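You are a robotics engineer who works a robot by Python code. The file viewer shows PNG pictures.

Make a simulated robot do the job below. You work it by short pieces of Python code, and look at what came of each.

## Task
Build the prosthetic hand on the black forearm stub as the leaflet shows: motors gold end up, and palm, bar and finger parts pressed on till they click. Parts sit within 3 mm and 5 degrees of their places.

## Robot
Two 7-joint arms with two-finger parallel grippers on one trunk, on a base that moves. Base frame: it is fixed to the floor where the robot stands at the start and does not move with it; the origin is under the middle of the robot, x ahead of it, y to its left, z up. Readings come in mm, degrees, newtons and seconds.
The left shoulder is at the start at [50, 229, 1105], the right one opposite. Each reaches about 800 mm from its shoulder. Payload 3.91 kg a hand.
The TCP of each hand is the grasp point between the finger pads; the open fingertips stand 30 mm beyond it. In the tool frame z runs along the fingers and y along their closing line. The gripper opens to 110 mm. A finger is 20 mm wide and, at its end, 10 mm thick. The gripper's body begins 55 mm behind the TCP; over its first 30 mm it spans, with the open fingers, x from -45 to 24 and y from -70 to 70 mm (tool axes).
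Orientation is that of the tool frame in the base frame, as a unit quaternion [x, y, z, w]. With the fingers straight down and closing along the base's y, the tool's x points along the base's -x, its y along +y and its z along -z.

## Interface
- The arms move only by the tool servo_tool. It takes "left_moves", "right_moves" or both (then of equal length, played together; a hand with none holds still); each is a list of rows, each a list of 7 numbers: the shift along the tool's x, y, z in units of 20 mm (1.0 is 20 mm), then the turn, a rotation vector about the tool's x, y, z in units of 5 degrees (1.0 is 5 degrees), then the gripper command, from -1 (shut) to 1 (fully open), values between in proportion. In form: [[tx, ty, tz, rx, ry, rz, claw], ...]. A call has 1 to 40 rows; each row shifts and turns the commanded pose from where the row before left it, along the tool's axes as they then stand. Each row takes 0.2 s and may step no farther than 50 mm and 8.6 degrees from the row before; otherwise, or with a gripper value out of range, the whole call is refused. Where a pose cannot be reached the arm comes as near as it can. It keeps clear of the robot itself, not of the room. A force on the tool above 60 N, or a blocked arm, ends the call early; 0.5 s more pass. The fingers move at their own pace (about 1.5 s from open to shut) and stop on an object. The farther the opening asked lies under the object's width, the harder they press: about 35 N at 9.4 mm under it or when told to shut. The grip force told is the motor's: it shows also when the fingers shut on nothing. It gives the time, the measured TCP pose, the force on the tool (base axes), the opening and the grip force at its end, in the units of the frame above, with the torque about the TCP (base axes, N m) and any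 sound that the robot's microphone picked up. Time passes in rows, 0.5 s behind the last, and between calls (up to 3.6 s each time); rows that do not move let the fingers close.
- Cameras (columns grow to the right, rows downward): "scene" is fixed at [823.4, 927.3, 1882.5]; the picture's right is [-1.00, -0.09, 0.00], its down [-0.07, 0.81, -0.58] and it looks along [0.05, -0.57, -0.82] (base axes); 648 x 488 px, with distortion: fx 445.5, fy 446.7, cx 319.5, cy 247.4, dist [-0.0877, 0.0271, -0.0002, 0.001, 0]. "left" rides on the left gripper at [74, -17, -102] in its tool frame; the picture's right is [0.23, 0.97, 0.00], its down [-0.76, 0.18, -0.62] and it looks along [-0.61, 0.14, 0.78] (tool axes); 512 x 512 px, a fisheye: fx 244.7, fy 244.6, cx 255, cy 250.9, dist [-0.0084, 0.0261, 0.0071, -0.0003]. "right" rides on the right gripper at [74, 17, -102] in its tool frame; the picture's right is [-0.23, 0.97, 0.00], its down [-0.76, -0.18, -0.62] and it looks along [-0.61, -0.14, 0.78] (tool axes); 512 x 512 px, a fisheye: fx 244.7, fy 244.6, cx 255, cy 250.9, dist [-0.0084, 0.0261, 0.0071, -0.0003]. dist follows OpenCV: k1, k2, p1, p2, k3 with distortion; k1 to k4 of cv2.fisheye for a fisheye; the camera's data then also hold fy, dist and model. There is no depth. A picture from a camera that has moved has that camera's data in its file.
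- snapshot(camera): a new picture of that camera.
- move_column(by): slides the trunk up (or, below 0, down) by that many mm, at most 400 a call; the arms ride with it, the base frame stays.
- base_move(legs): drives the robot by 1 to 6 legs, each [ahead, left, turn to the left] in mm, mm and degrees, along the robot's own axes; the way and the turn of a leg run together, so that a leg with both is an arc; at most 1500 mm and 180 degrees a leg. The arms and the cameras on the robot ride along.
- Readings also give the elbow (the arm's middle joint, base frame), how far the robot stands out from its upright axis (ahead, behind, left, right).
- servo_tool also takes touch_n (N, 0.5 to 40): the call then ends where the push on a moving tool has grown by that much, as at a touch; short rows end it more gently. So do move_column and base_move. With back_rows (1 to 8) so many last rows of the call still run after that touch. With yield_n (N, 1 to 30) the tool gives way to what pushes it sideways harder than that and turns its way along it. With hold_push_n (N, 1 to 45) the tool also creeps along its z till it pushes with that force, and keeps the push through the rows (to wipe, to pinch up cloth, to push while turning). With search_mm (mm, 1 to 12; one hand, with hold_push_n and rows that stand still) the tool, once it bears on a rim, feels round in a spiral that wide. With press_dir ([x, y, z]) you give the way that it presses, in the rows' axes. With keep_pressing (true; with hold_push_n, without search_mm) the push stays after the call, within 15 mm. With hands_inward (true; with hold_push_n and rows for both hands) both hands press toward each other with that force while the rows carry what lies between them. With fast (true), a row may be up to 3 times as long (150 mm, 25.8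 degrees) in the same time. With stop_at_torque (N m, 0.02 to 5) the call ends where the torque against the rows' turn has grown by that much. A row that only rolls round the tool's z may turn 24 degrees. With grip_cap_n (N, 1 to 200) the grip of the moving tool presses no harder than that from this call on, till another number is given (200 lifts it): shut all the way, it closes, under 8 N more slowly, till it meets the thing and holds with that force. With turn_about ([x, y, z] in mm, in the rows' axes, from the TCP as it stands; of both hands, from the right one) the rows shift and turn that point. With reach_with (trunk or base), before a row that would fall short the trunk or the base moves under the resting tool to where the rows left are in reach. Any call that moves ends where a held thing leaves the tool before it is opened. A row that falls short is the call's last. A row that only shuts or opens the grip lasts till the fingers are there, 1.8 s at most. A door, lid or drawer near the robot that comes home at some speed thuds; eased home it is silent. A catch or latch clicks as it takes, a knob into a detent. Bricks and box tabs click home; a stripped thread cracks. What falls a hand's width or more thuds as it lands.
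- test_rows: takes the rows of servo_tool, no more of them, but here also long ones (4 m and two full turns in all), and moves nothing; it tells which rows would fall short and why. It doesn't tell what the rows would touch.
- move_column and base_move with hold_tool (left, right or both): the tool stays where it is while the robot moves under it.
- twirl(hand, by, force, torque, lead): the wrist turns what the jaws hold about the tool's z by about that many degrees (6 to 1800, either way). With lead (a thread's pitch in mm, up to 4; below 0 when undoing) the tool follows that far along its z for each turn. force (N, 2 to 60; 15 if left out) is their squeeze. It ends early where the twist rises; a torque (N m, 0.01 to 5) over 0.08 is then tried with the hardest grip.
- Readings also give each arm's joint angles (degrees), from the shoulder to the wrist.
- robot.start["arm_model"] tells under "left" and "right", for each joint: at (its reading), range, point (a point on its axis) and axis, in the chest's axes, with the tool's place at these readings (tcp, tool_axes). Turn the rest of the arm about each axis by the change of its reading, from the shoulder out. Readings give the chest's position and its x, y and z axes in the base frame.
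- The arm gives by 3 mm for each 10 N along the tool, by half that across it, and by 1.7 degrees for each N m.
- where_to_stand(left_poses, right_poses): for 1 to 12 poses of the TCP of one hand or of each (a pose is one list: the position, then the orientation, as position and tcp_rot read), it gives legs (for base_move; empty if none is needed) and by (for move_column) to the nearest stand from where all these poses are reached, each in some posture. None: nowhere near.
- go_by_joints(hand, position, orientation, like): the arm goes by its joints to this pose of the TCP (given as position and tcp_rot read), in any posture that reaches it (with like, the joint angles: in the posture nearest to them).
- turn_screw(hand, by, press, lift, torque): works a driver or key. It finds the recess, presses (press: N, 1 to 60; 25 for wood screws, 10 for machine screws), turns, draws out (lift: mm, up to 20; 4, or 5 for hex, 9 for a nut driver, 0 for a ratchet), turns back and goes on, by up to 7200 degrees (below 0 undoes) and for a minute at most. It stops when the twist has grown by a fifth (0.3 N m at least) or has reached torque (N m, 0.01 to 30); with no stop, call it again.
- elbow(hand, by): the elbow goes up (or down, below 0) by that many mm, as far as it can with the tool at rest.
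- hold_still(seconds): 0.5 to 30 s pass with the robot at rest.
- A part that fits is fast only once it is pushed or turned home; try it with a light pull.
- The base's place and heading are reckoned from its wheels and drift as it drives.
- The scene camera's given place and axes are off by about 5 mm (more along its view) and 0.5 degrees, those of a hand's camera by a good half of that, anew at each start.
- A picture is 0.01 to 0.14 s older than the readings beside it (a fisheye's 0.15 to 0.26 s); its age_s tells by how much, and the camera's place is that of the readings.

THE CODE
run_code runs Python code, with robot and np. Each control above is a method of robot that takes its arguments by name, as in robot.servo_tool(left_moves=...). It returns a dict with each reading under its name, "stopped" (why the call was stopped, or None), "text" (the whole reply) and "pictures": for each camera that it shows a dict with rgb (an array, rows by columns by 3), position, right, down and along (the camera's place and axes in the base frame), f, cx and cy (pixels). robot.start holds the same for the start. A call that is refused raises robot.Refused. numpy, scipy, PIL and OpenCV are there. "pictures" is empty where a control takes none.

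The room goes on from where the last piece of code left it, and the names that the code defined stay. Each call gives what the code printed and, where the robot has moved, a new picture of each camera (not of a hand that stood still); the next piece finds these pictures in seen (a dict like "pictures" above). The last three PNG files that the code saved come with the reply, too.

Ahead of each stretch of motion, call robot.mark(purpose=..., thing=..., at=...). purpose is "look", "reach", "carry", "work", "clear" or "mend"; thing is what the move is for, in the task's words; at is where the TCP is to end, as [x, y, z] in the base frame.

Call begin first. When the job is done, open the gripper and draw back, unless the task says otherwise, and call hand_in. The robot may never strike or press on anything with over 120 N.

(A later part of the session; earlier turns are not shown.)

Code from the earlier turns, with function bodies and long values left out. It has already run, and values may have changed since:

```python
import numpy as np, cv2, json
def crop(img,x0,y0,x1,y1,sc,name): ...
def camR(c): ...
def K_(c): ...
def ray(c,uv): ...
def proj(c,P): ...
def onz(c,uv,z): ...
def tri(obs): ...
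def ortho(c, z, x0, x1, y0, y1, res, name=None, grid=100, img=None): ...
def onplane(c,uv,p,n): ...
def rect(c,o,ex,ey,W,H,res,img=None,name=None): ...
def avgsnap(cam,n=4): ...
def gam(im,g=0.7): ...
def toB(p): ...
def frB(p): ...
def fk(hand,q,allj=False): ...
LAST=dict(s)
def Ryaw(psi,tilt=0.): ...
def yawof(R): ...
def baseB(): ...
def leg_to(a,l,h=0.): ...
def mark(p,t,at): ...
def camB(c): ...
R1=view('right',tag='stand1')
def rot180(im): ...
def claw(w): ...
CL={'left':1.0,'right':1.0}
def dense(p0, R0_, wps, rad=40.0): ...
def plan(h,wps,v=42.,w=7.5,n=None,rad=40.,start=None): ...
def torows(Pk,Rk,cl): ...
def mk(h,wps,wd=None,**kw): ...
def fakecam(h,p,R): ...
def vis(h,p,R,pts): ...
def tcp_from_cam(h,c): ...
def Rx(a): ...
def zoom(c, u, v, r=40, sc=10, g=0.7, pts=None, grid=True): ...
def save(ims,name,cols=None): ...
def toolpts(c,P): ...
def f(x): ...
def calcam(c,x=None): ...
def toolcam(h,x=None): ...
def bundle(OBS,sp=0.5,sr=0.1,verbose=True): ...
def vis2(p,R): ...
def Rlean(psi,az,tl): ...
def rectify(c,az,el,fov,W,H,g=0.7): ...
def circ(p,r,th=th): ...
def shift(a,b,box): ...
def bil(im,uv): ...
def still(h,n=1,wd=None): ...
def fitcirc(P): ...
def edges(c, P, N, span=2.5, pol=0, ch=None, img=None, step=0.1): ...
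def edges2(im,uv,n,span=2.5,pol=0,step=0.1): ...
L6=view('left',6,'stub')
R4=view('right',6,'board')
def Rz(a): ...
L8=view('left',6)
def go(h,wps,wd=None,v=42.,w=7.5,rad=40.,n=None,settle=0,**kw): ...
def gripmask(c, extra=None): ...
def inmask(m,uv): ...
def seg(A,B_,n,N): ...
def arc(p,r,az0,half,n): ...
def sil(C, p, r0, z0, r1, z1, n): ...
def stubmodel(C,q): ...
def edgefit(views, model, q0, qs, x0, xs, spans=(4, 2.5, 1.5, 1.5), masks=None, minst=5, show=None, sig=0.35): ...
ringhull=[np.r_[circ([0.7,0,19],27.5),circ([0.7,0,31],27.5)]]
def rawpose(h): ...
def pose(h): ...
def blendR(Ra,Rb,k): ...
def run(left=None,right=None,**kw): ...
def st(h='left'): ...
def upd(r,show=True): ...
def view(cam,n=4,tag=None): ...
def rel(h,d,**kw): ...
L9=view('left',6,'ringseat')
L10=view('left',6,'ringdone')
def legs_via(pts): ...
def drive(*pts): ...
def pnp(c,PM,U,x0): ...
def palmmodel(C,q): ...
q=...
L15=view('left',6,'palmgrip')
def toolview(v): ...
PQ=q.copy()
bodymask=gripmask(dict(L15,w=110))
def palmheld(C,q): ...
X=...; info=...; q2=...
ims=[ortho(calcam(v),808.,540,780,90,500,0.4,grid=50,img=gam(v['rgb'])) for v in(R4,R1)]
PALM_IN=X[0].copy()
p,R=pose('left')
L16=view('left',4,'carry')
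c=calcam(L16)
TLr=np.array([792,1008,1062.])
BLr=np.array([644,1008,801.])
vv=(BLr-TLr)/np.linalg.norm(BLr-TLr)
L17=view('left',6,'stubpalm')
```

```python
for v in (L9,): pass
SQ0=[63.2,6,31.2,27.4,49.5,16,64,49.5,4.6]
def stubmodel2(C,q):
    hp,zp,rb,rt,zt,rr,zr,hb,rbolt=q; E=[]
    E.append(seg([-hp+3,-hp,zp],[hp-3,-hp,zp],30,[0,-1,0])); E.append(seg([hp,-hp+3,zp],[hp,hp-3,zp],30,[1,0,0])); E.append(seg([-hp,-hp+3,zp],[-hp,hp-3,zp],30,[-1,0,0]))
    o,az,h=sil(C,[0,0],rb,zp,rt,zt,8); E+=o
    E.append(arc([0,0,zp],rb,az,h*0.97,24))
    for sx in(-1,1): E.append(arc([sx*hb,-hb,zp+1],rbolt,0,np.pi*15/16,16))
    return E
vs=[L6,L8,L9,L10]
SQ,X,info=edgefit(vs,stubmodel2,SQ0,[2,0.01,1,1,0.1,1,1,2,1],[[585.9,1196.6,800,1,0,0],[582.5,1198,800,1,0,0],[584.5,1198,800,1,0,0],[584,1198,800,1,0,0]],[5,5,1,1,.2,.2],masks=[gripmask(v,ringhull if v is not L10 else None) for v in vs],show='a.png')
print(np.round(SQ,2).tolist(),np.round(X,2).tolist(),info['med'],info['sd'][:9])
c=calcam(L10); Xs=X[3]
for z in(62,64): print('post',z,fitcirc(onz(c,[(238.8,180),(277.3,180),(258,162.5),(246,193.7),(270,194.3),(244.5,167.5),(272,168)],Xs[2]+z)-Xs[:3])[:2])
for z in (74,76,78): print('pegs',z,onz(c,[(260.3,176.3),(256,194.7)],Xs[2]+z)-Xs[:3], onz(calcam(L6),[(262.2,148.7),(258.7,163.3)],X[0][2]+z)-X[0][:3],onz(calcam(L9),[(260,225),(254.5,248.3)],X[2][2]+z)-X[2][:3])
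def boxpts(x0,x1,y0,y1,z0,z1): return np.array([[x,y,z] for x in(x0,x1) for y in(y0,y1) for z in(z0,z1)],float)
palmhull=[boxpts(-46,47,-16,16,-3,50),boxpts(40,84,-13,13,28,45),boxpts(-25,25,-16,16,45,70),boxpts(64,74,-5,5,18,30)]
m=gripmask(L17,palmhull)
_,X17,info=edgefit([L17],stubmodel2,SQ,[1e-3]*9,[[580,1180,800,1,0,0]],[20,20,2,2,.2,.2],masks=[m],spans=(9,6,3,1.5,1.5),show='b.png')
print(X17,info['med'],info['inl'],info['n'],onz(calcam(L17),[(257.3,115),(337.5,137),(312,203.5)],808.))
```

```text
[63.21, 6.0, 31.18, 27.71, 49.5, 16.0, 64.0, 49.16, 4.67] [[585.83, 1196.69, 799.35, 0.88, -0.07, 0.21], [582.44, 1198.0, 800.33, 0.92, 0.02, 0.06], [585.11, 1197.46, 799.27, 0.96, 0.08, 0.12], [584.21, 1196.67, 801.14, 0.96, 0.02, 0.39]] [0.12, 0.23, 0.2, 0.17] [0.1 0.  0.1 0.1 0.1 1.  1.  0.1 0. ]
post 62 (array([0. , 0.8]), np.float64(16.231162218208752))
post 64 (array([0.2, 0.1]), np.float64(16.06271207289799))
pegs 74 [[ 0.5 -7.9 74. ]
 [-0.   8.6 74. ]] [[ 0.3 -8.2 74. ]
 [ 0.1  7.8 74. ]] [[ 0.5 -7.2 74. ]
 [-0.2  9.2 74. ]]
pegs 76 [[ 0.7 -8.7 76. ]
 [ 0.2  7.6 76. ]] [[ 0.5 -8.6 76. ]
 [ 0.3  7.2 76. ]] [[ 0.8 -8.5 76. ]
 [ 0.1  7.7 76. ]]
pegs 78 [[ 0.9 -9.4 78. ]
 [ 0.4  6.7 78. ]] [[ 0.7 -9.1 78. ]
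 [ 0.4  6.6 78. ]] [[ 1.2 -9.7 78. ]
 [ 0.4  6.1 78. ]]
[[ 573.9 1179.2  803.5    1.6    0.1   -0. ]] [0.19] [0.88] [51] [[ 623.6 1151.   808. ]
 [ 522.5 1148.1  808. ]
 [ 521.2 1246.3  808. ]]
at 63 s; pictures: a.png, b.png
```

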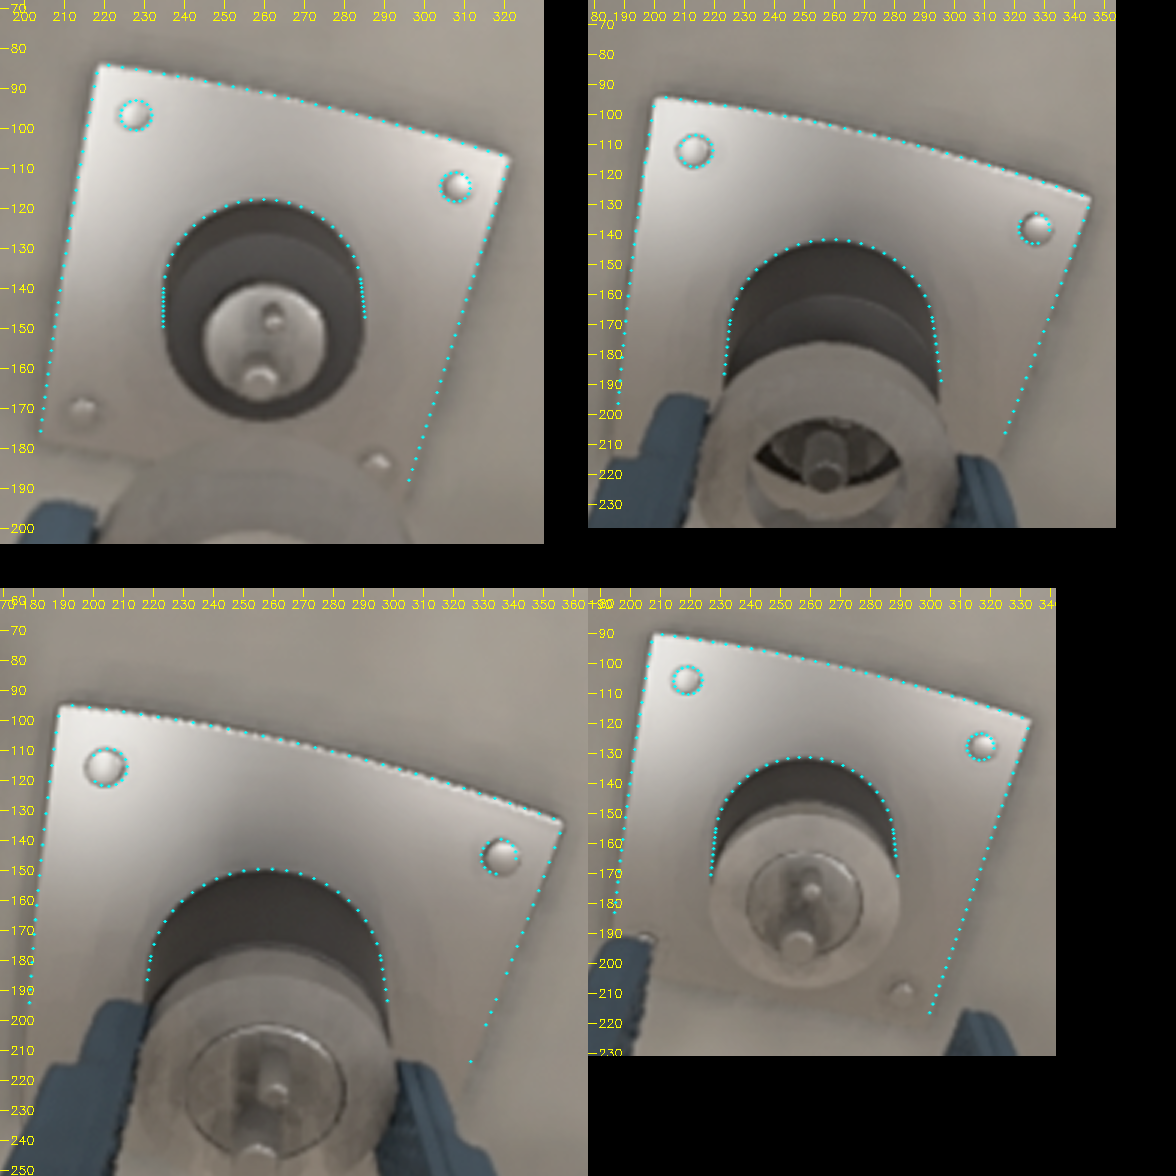

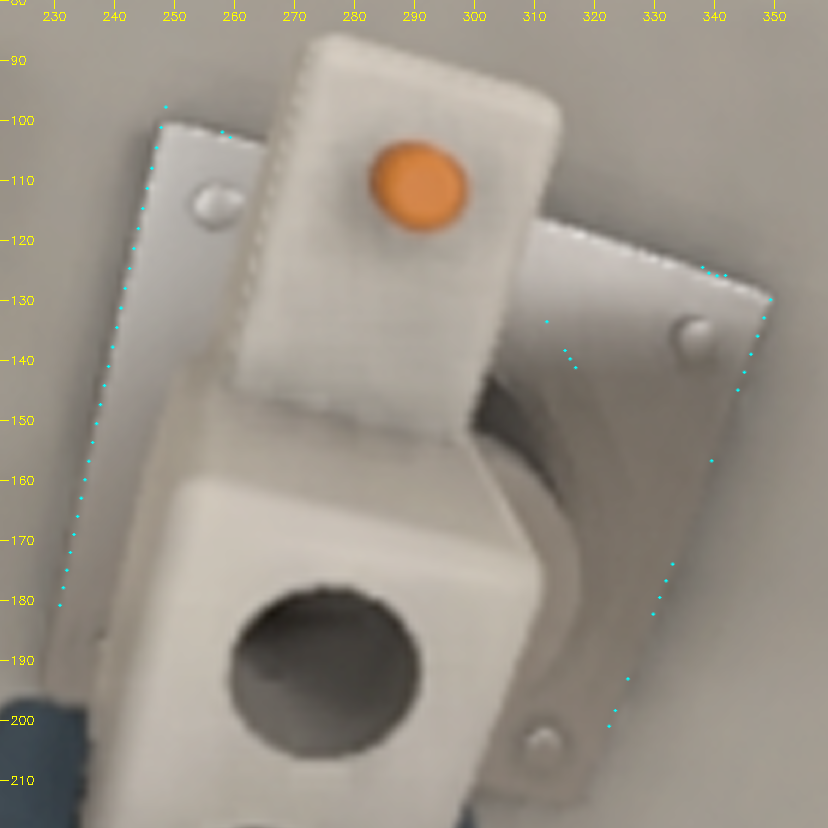

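```python
_,X17,info=edgefit([L17],stubmodel2,SQ,[1e-3]*9,[[572,1199,800,1.6,0,0]],[20,20,2,2,.2,.2],masks=[m],spans=(4,3,1.5,1.5),show='b.png')
print(X17,info['med'],info['inl'],info['n'],info['sd'][9:])
_,Xp,info=edgefit([toolview(L17)],palmheld,q2,[1e-3]*7,[[0,0,2.5,0,0,0]],[2,2,2,1,1,1],masks=[bodymask])
print(np.round(Xp,2).tolist(),np.round(PALM_IN,2).tolist(),info['med'])
print(pose('left')[0],yawof(pose('left')[1]),pose('left')[1][:2,2]*57.3)
```

```text
[[ 573.3 1197.7  807.7    1.4   -0.1    0.1]] [0.21] [0.81] [83] [0.1 0.1 0.5 0.1 0.2 0.2]
[[-0.06, -0.62, 2.75, -0.24, 0.07, -0.43]] [-0.12, -0.42, 2.48, -0.12, -0.27, -0.4] [0.14]
[ 613.9 1194.8  999. ] 91.04734873293731 [-0.  0.]
at 63 s; pictures: b.png
```

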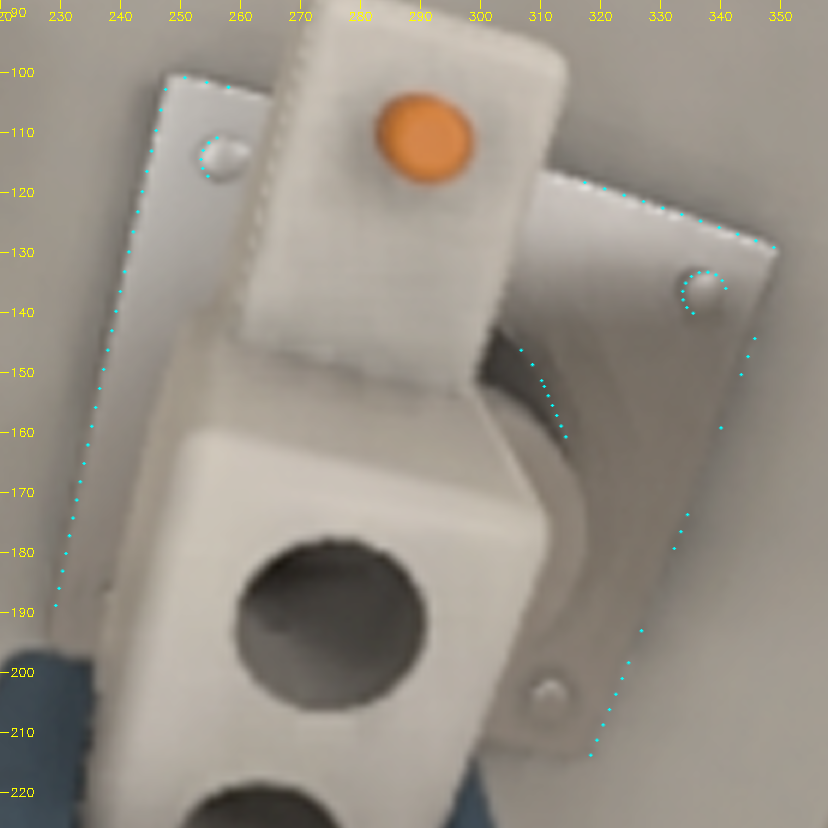

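```python
go('left',[([573.3,1198.3,990],Ryaw(91.5)),([573.3,1198.3,964],Ryaw(91.5))],v=14,rad=15,settle=2)
L18=view('left',8,'stubpalm2'); m=gripmask(L18,palmhull)
_,X18,info=edgefit([L18],stubmodel2,SQ,[1e-3]*9,[[573.3,1197.7,803,1.5,0,0]],[5,5,4,1,.2,.2],masks=[m],spans=(4,3,1.5,1.5),show='b.png')
print(np.round(X18,2).tolist(),info['med'],info['inl'],info['n'],info['sd'][9:])
```

```text
>> stops so far: 2, the hardest at 64 N
left read [ 573.5 1197.2  962. ] est [ 573.4 1197.9  963.3] yaw 91.7 zax [-0.4 -0.2] F [ 0.6  0.8 -0.9] T [ 20. -10. -10.] w 30.0 g 35.1
   q [98.7, 132.2, -100.7, 83.2, -95.2, 85.5, -105.7] base [175.7 612.  -30.9] chest z 1212.9 t 64.5
[[573.85, 1199.72, 800.93, 1.13, 0.03, 0.04]] [0.21] [0.89] [97] [0.1 0.1 0.3 0.1 0.2 0.2]
at 65 s; pictures: scene, left, b.png
```

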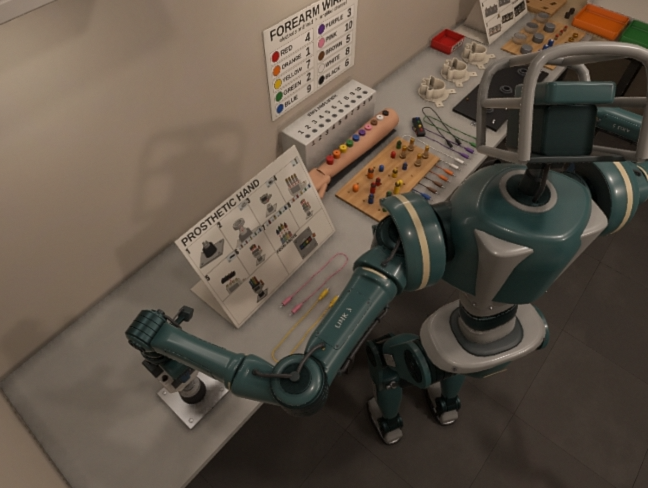

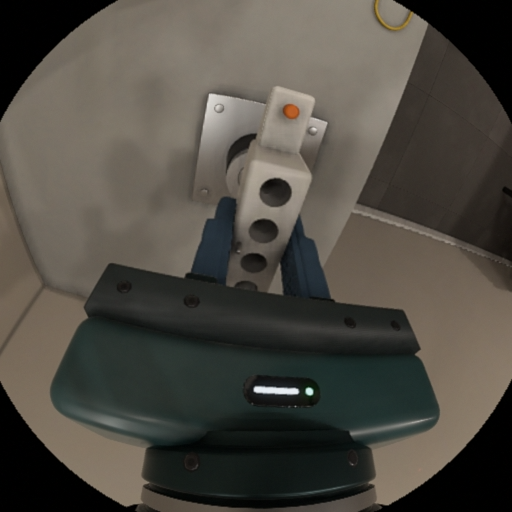

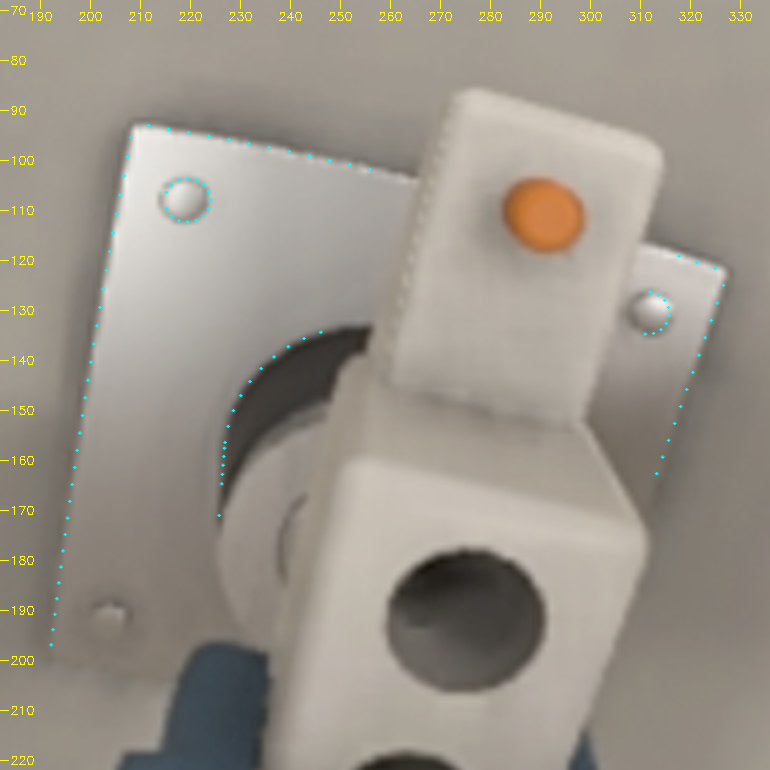

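```python
mark('work','palm',[574.2,1199.9,932])
go('left',[([574.2,1199.9,954],Ryaw(91.3)),([574.2,1199.9,928],Ryaw(91.3))],v=4,rad=3,touch_n=5)
```

```text
>> heard: snap | stops so far: 2, the hardest at 64 N | stopped in row 10 (left hand): the force on the tool changed by as much as was asked; the commanded pose now lies on the row's line, as far along as the tool got
left read [ 573.3 1200.4  933.2] est [ 573.3 1200.4  933.2] yaw 91.3 zax [ 0.1 -0.1] F [-0.4  5.2 -2.1] T [-52. -13.  30.] w 30.0 g 35.1
   q [100.1, 131.9, -105.8, 81.6, -95.6, 80.8, -106.8] base [175.7 612.  -30.9] chest z 1213.0 t 67.1
at 67 s; pictures: scene, left
```

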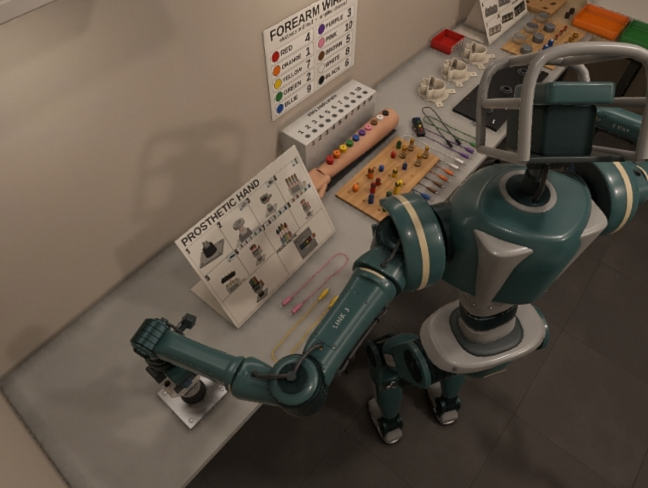

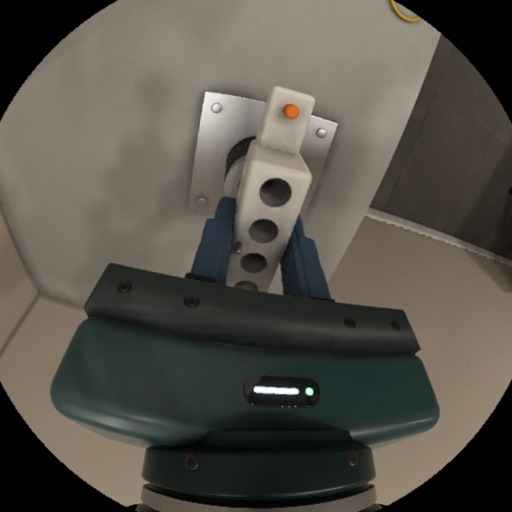

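```python
def relrows(h,d,n=1,wd=None):
    R=pose(h)[1]; t=R.T@np.array(d,float)/20/n
    return [[float(t[0]),float(t[1]),float(t[2]),0,0,0,CL[h] if wd is None else claw(wd)] for _ in range(n)]
L19=view('left',6,'palmseat')
run(relrows('left',[0,0.7,2.0],2)+still('left',3)); st()
L20=view('left',6,'palmpull')
for v in(L19,L20):
    v['tcp'],v['Rt']=rawpose('left')
    _,Xs,info=edgefit([v],stubmodel2,SQ,[1e-3]*9,[[573.8,1200,800.5,1.2,0,0]],[5,5,4,1,.2,.2],masks=[gripmask(v,palmhull)])
    _,Xp,info=edgefit([v],palmheld,q2,[1e-3]*7,[[573.3,1200,936,1.2,0,0]],[2,2,2,1,.2,.2],masks=[bodymask])
    print(np.round(Xs,2).tolist(),np.round(Xp,2).tolist(),np.round(Xp-Xs,2).tolist())
```

```text
>> stops so far: 2, the hardest at 64 N
left read [ 573.3 1200.4  933.2] est [ 573.3 1201.1  935.2] yaw 91.3 zax [ 0.1 -0.1] F [ 0.6  5.7 -5.2] T [  7. -44. -10.] w 30.0 g 34.8
   q [100.1, 131.9, -105.8, 81.6, -95.6, 80.8, -106.8] base [175.7 612.  -30.9] chest z 1213.0 t 68.1
[[572.85, 1198.53, 799.43, 1.39, 0.05, 0.01]] [[573.28, 1199.77, 935.92, 1.09, 0.0, -0.14]] [[0.43, 1.25, 136.49, -0.3, -0.05, -0.14]]
[[572.85, 1198.57, 799.42, 1.37, 0.04, 0.01]] [[573.29, 1199.78, 935.9, 1.09, -0.01, -0.16]] [[0.44, 1.21, 136.48, -0.28, -0.05, -0.16]]
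at 68 s; pictures: scene
```

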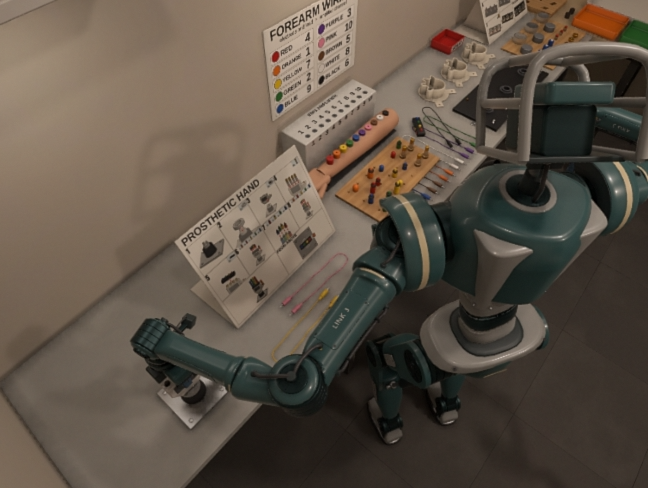

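```python
mark('clear','palm',[573,1200,1010])
p,R=pose('left')
rows=relrows('left',[0,-0.7,-1.5],1,46)+still('left',1,46)
run(rows+mk('left',[(p+[0,0,75],None)],46,v=22,start=(p+[0,-0.7,-1.5],R))+still('left',2,46)); st()
L21=view('left',6,'palmdone')
mark('reach','motor',[650,170,870])
go('left',[([640,1000,1040],None),([660,750,1030],None),([650,455,985],Ryaw(90))],36,rad=120)
drive((170,340,-30.5)); st()
L22=view('left',6,'motors0')
save(zoom(calcam(L22),260,150,80,7),'a.png')
```

```text
>> stops so far: 2, the hardest at 64 N
left read [ 573.6 1198.  1011.1] est [ 573.4 1200.  1010.5] yaw 91.3 zax [ 0.1 -0.1] F [-0.8  0.4  0.4] T [-26.  19.  30.] w 46.3 g 0.1
   q [93.7, 132.3, -92.2, 84.1, -92.5, 90.1, -106.1] base [175.7 612.  -30.9] chest z 1212.5 t 70.2
>> stops so far: 2, the hardest at 64 N
left read [650.7 453.3 987.6] est [650.2 454.4 985.9] yaw 90.5 zax [0.1 0.4] F [ 0.  -0.2 -0.4] T [-20.  10. -40.] w 35.9 g 0.1
   q [86.6, 29.0, -90.5, 90.5, -93.1, 88.1, 2.9] base [175.7 612.  -30.9] chest z 1205.2 t 74.7
>> stops so far: 2, the hardest at 64 N
drive [[134.0, -236.8, 0.4]] -> [164.  337.8 -30.4] [567.0, 295.0, 422.0, 601.0]
left read [644.7 184.3 987.6] est [644.7 184.3 987.6] yaw 90.5 zax [0.2 0.2] F [0.3 0.4 0.6] T [-62.  17.  10.] w 35.9 g 0.0
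   q [86.6, 29.0, -90.4, 90.8, -93.2, 88.1, 2.6] base [164.  337.8 -30.4] chest z 1206.3 t 77.5
at 77 s; pictures: scene, right, left, a.png
```

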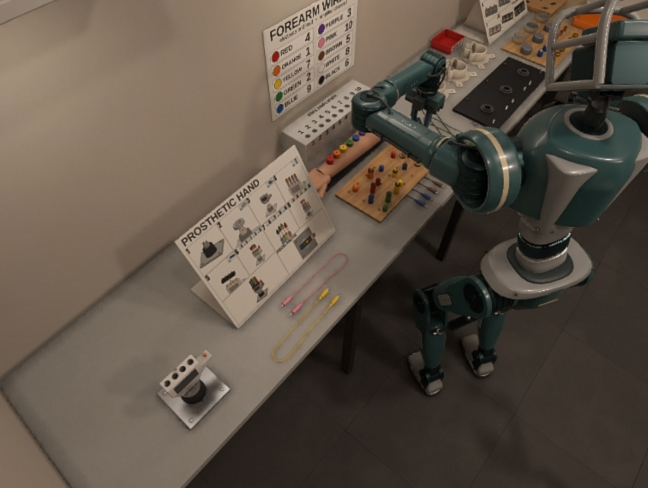

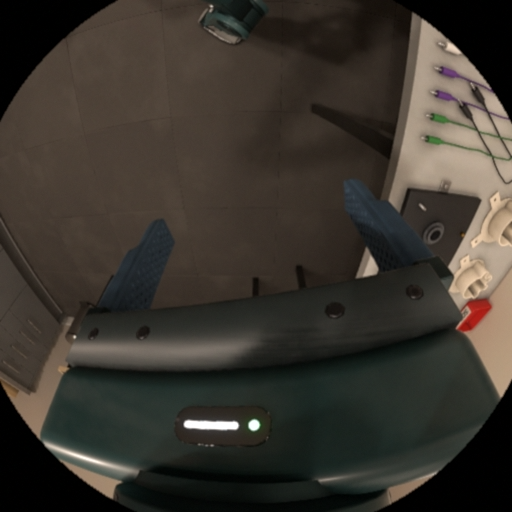

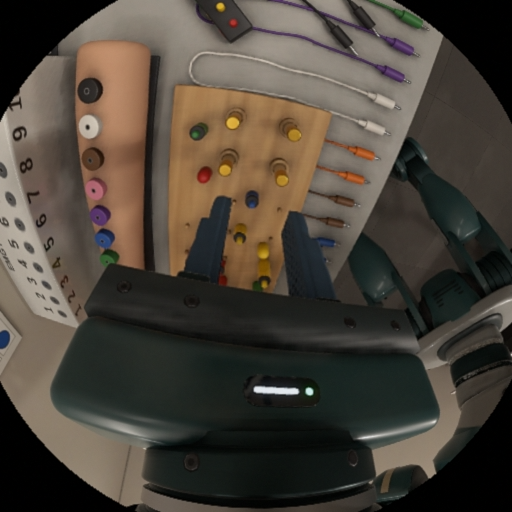

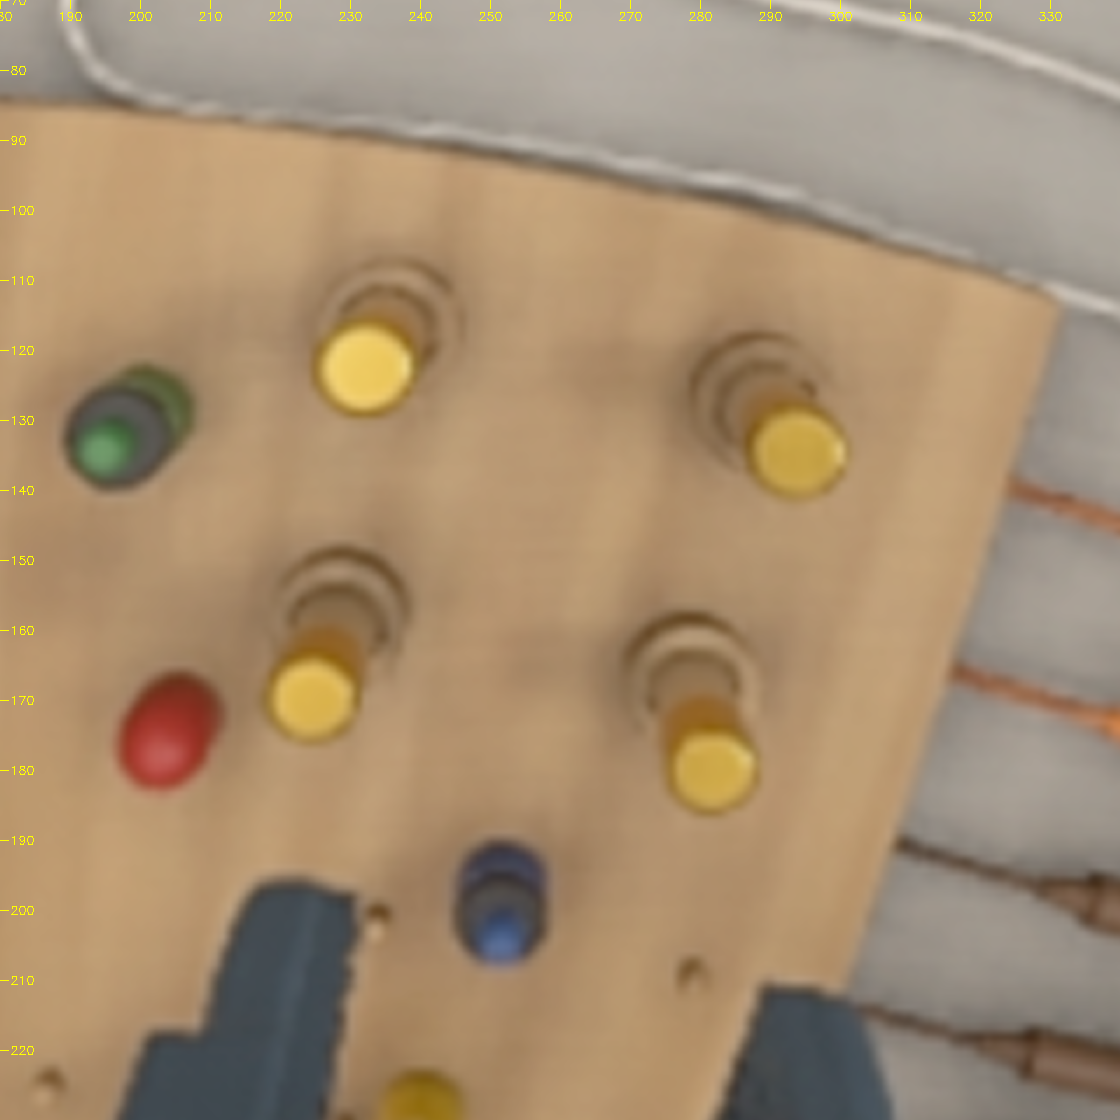

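```python
c22=calcam(L22)
MT=onz(c22,[(232.2,122.5),(294,134.8),(224.6,169.8),(281.6,180.2)],854.); print(MT)
print(onz(c22,[(235.8,116),(288.8,127),(228.8,157.5),(278.7,166.5)],814.))
tg=MT[3]
mark('reach','motor',[tg[0],tg[1],872])
go('left',[([tg[0],tg[1],930],Ryaw(90)),([tg[0],tg[1],900],Ryaw(90))],32,v=22,rad=25,settle=2)
L23=view('left',6,'motor1')
save(zoom(calcam(L23),250,170,90,6),'a.png')
```

```text
[[677.7 146.6 854. ]
 [617.6 143.9 854. ]
 [675.3 196.5 854. ]
 [615.5 193.9 854. ]]
[[677.6 145.1 814. ]
 [617.9 142.9 814. ]
 [675.1 195.2 814. ]
 [615.6 192.3 814. ]]
>> stops so far: 2, the hardest at 64 N
left read [615.2 192.9 898.7] est [615.4 193.6 899.5] yaw 90.0 zax [0.1 0.1] F [-0.2 -0.5 -0.5] T [-17.  24. -10.] w 31.9 g 0.0
   q [78.0, 29.1, -95.3, 94.1, -101.6, 79.9, 6.9] base [163.9 337.4 -30.4] chest z 1206.3 t 79.1
at 79 s; pictures: scene, left, a.png
```

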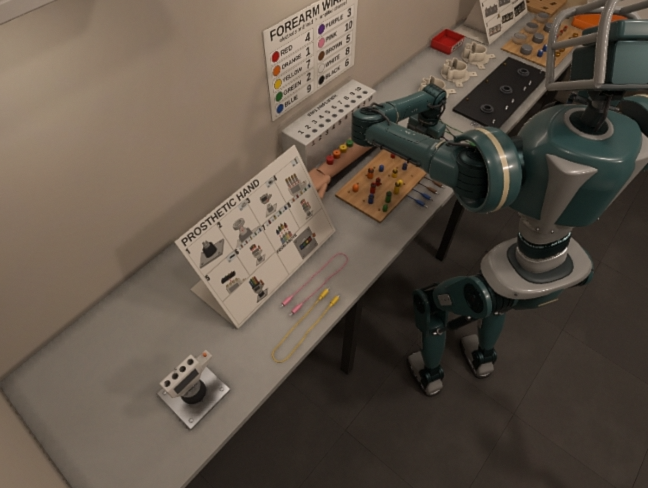

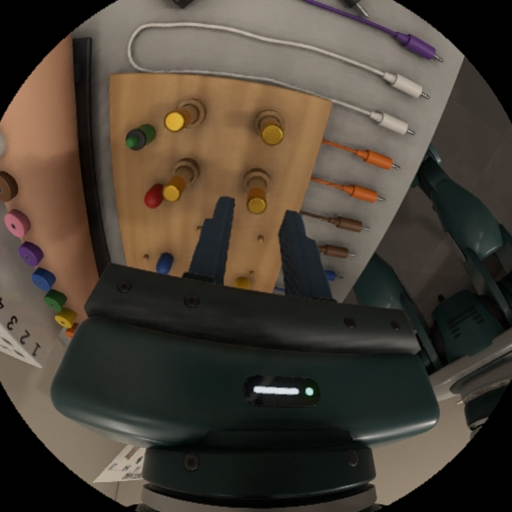

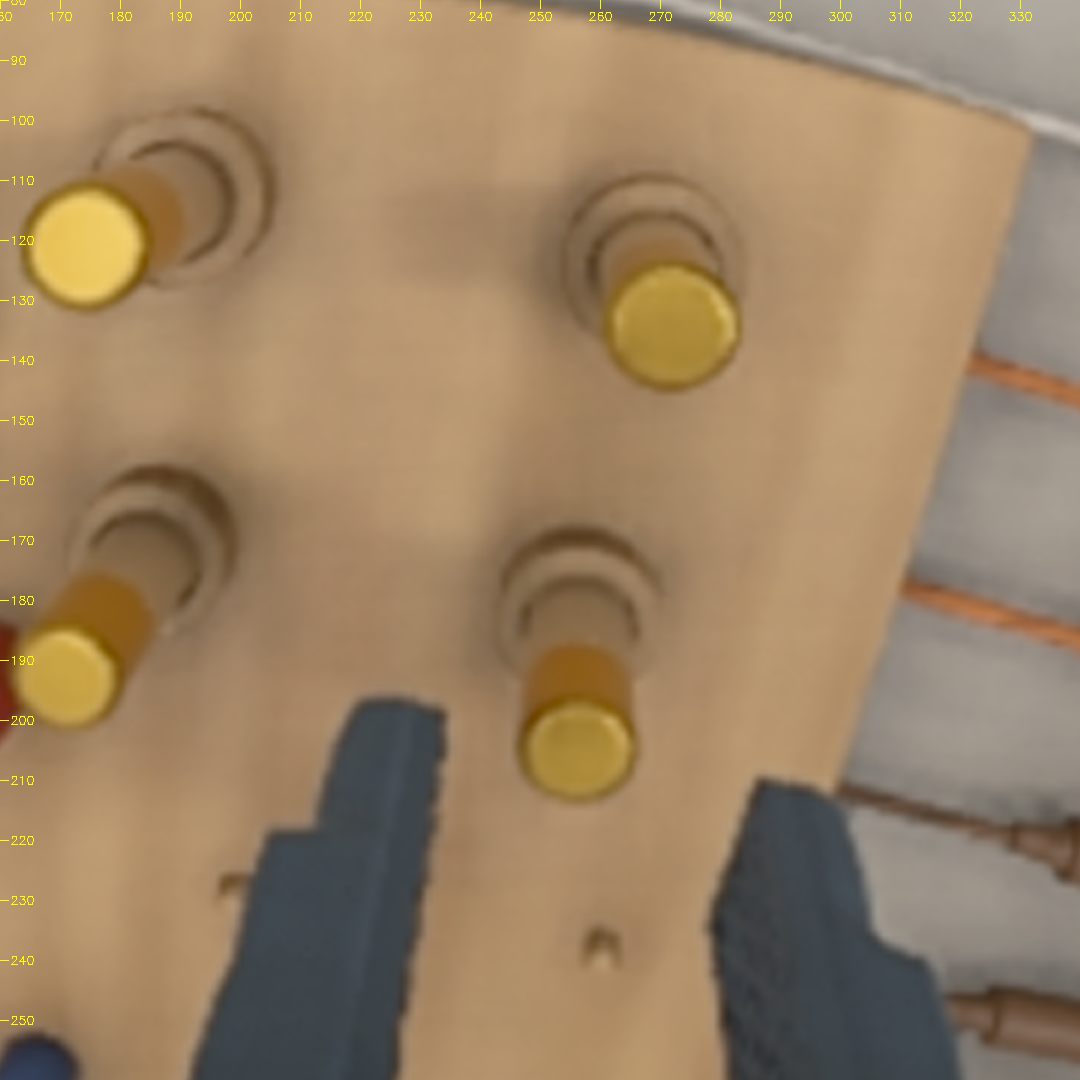

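```python
c23=calcam(L23)
u22=[(232.2,122.5),(294,134.8),(224.6,169.8),(281.6,180.2)]; u23=[(174.2,121),(271.8,134.3),(170.8,192.8),(256.3,205.1)]
for a_,b_ in zip(u22,u23): print(tri([(c22,a_),(c23,b_)]))
for z in(852.,854.,856.):
    P=onz(c23,u23,z); print(z,P.round(2).tolist(),np.linalg.norm(P[0]-P[1]),np.linalg.norm(P[2]-P[3]),np.linalg.norm(P[0]-P[2]),np.linalg.norm(P[1]-P[3]))
P=onz(c23,[(246.6,205),(266,205),(260.7,134.3),(283.2,134.3)],854.); print(np.linalg.norm(P[0]-P[1]),np.linalg.norm(P[2]-P[3]))
tg=onz(c23,u23[3],854.)
for nm,uv,r_ in[('gold end',(256.5,187.2),6.5),('cup top in',(256.5,176),7.3),('cup top out',(256.5,171.5),10.3),('cup base',(256.5,167.8),10.3)]:
    print(nm,onplane(c23,uv,tg+[0,-r_,0],np.array([0,1.,0])))
```

```text
(array([677.6, 145.5, 857.2]), [array([ 0.1, -0.6]), array([-0. ,  0.9])])
(array([618.6, 142.6, 858.2]), [array([ 0. , -0.6]), array([0., 1.])])
(array([675.5, 195. , 856.6]), [array([-0.2, -0.5]), array([0.3, 0.7])])
(array([615.4, 194.3, 852.3]), [array([-0.2, -0.2]), array([0.3, 0.3])])
852.0 [[679.17, 145.95, 852.0], [618.03, 143.15, 852.0], [676.99, 196.97, 852.0], [615.68, 194.28, 852.0]] 61.20688501696309 61.36865189376568 51.070545665465694 51.18587106019638
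854.0 [[678.59, 145.56, 854.0], [618.25, 142.79, 854.0], [676.44, 195.91, 854.0], [615.93, 193.25, 854.0]] 60.403872802745184 60.56351735657889 50.40051856075721 50.51433092798204
856.0 [[678.01, 145.16, 856.0], [618.47, 142.44, 856.0], [675.88, 194.85, 856.0], [616.18, 192.23, 856.0]] 59.6008605885274 59.75838281939211 49.73049145604877 49.842790795767726
13.4180791158819 13.64373893001905
gold end [617.2 186.8 838.1]
cup top in [617.3 186.  817. ]
cup top out [618.  183.  814.6]
cup base [618.  183.  805.2]
at 79 s; pictures: none, as the robot has not moved
```

```python
def grasp(tg,psi,wd,v=5):
    p,R=pose('left')
    go('left',[([tg[0],tg[1],max(p[2]-8,tg[2]+1)],Ryaw(psi)),(tg,Ryaw(psi))],wd,v=v,w=4,rad=4,touch_n=4)
    if LAST['stopped'] is not None: raise RuntimeError('touched on the way down')
    run(still('left',1,0)); st()
tg=onz(c23,u23[3],855.2); print(tg)
grasp(tg+[0,0,18],90,28)
L24=view('left',6,'motor1grip')
mark('carry','motor',[573,1233,980])
p,R=pose('left')
go('left',[(p+[0,0,22],None)],v=8)
L25=view('left',6,'motor1up')
save([zoom(calcam(v),256,210,45,8) for v in(L24,L25)],'a.png')
```

```text
[616.1 192.6 855.2]
>> stops so far: 2, the hardest at 64 N
left read [617.1 191.8 872.8] est [616.4 192.4 873.1] yaw 89.9 zax [0.2 0.3] F [-0.  -0.1 -0.5] T [ 31. -27.  20.] w 28.4 g 0.2
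   q [75.5, 28.2, -96.5, 91.5, -103.5, 77.4, 5.8] base [163.9 337.4 -30.4] chest z 1206.3 t 80.9
>> stops so far: 2, the hardest at 64 N
left read [617.  191.8 872.7] est [616.5 192.3 873. ] yaw 89.9 zax [0.2 0.3] F [-1.   0.7  0.3] T [ 20. -10.  30.] w 12.4 g 34.7
   q [75.5, 28.2, -96.5, 91.5, -103.5, 77.4, 5.8] base [163.9 337.4 -30.4] chest z 1206.3 t 81.7
>> stops so far: 2, the hardest at 64 N
left read [616.9 192.9 895.6] est [616.7 192.5 895.2] yaw 90.0 zax [0.1 0.2] F [-0.3 -0.2  1.3] T [ 34. -13. -20.] w 12.4 g 35.4
   q [77.5, 28.9, -95.3, 93.5, -101.9, 79.7, 6.5] base [163.9 337.4 -30.4] chest z 1206.3 t 82.9
at 83 s; pictures: scene, left, a.png
```

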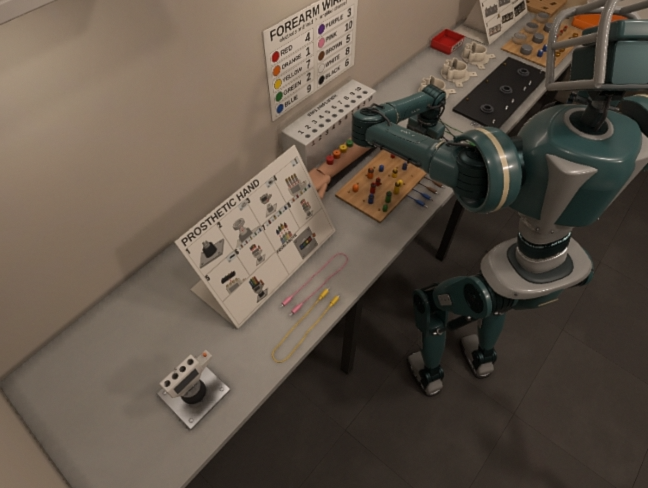

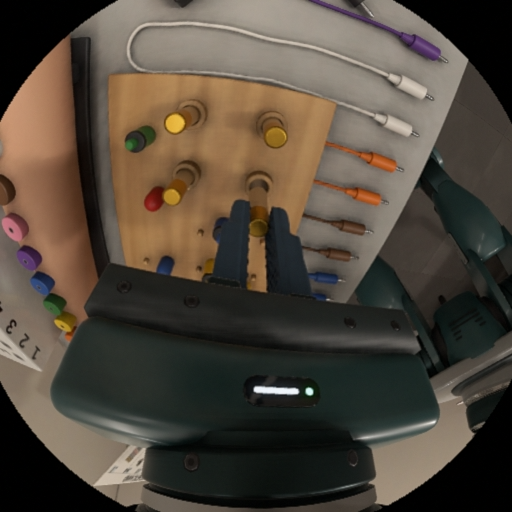

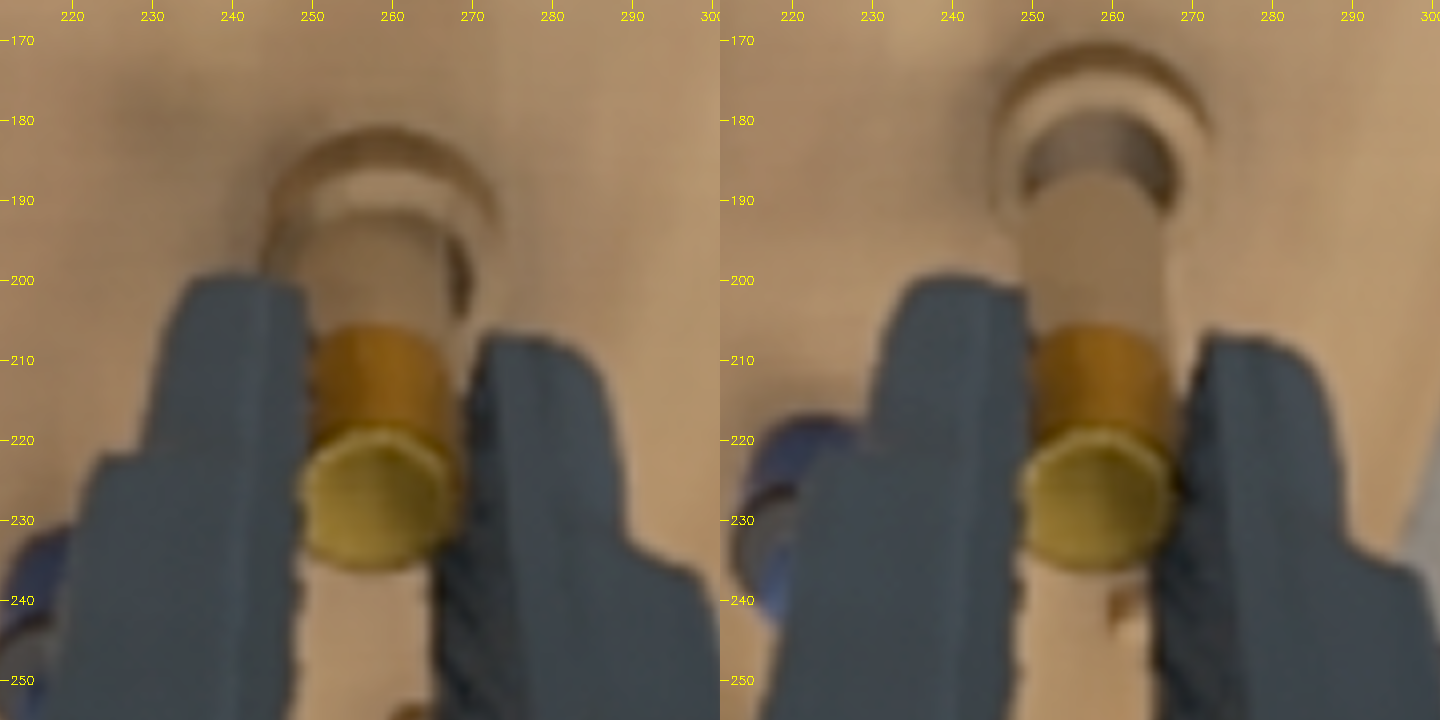

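```python
tv=calcam(toolview(L25))
for z in(-17.,-18.,-19.): print(z,onz(tv,(257.8,227.2),z))
t0=onz(tv,(257.8,227.2),-17.8)
for nm,uv in[('gold end',(258,205.5)),('bottom',(258,186.3))]:
    print(nm,onplane(tv,uv,t0+[0,-6.5,0],np.array([0,1.,0])))
p,R=pose('left')
go('left',[(p+[0,0,70],None),([650,500,1030],None),([640,750,1050],None),([575,950,1050],Ryaw(91))],rad=110)
drive((168,612,-30.5)); st()
L26=view('left',6,'m1stub')
save(zoom(calcam(L26),255,150,80,7),'a.png')
```

```text
-17.0 [ -0.2  -0.7 -17. ]
-18.0 [ -0.3  -0.1 -18. ]
-19.0 [ -0.5   0.5 -19. ]
gold end [  1.   -6.7 -33. ]
bottom [  0.7  -6.7 -64. ]
>> stops so far: 2, the hardest at 64 N
left read [ 575.4  949.1 1047. ] est [ 575.2  949.7 1049. ] yaw 90.8 zax [-0.3  0. ] F [-0.4  0.1  0. ] T [-30.  -9. -20.] w 12.4 g 35.4
   q [89.0, 127.6, -83.7, 75.4, -90.7, 95.7, -111.0] base [163.9 337.4 -30.4] chest z 1204.2 t 87.7
>> stops so far: 2, the hardest at 64 N
drive [[-135.6, 238.8, -0.1]] -> [173.6 619.2 -30.1] [348.0, 295.0, 783.0, 602.0]
left read [ 583.4 1231.  1048.8] est [ 583.4 1231.  1048.8] yaw 91.0 zax [-0.2 -0.2] F [-0.1 -0.4  0. ] T [ 40. -21.  20.] w 12.4 g 35.1
   q [89.0, 127.6, -83.7, 75.6, -90.8, 95.7, -110.9] base [173.6 619.2 -30.1] chest z 1204.1 t 90.6
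at 91 s; pictures: scene, right, left, a.png
```

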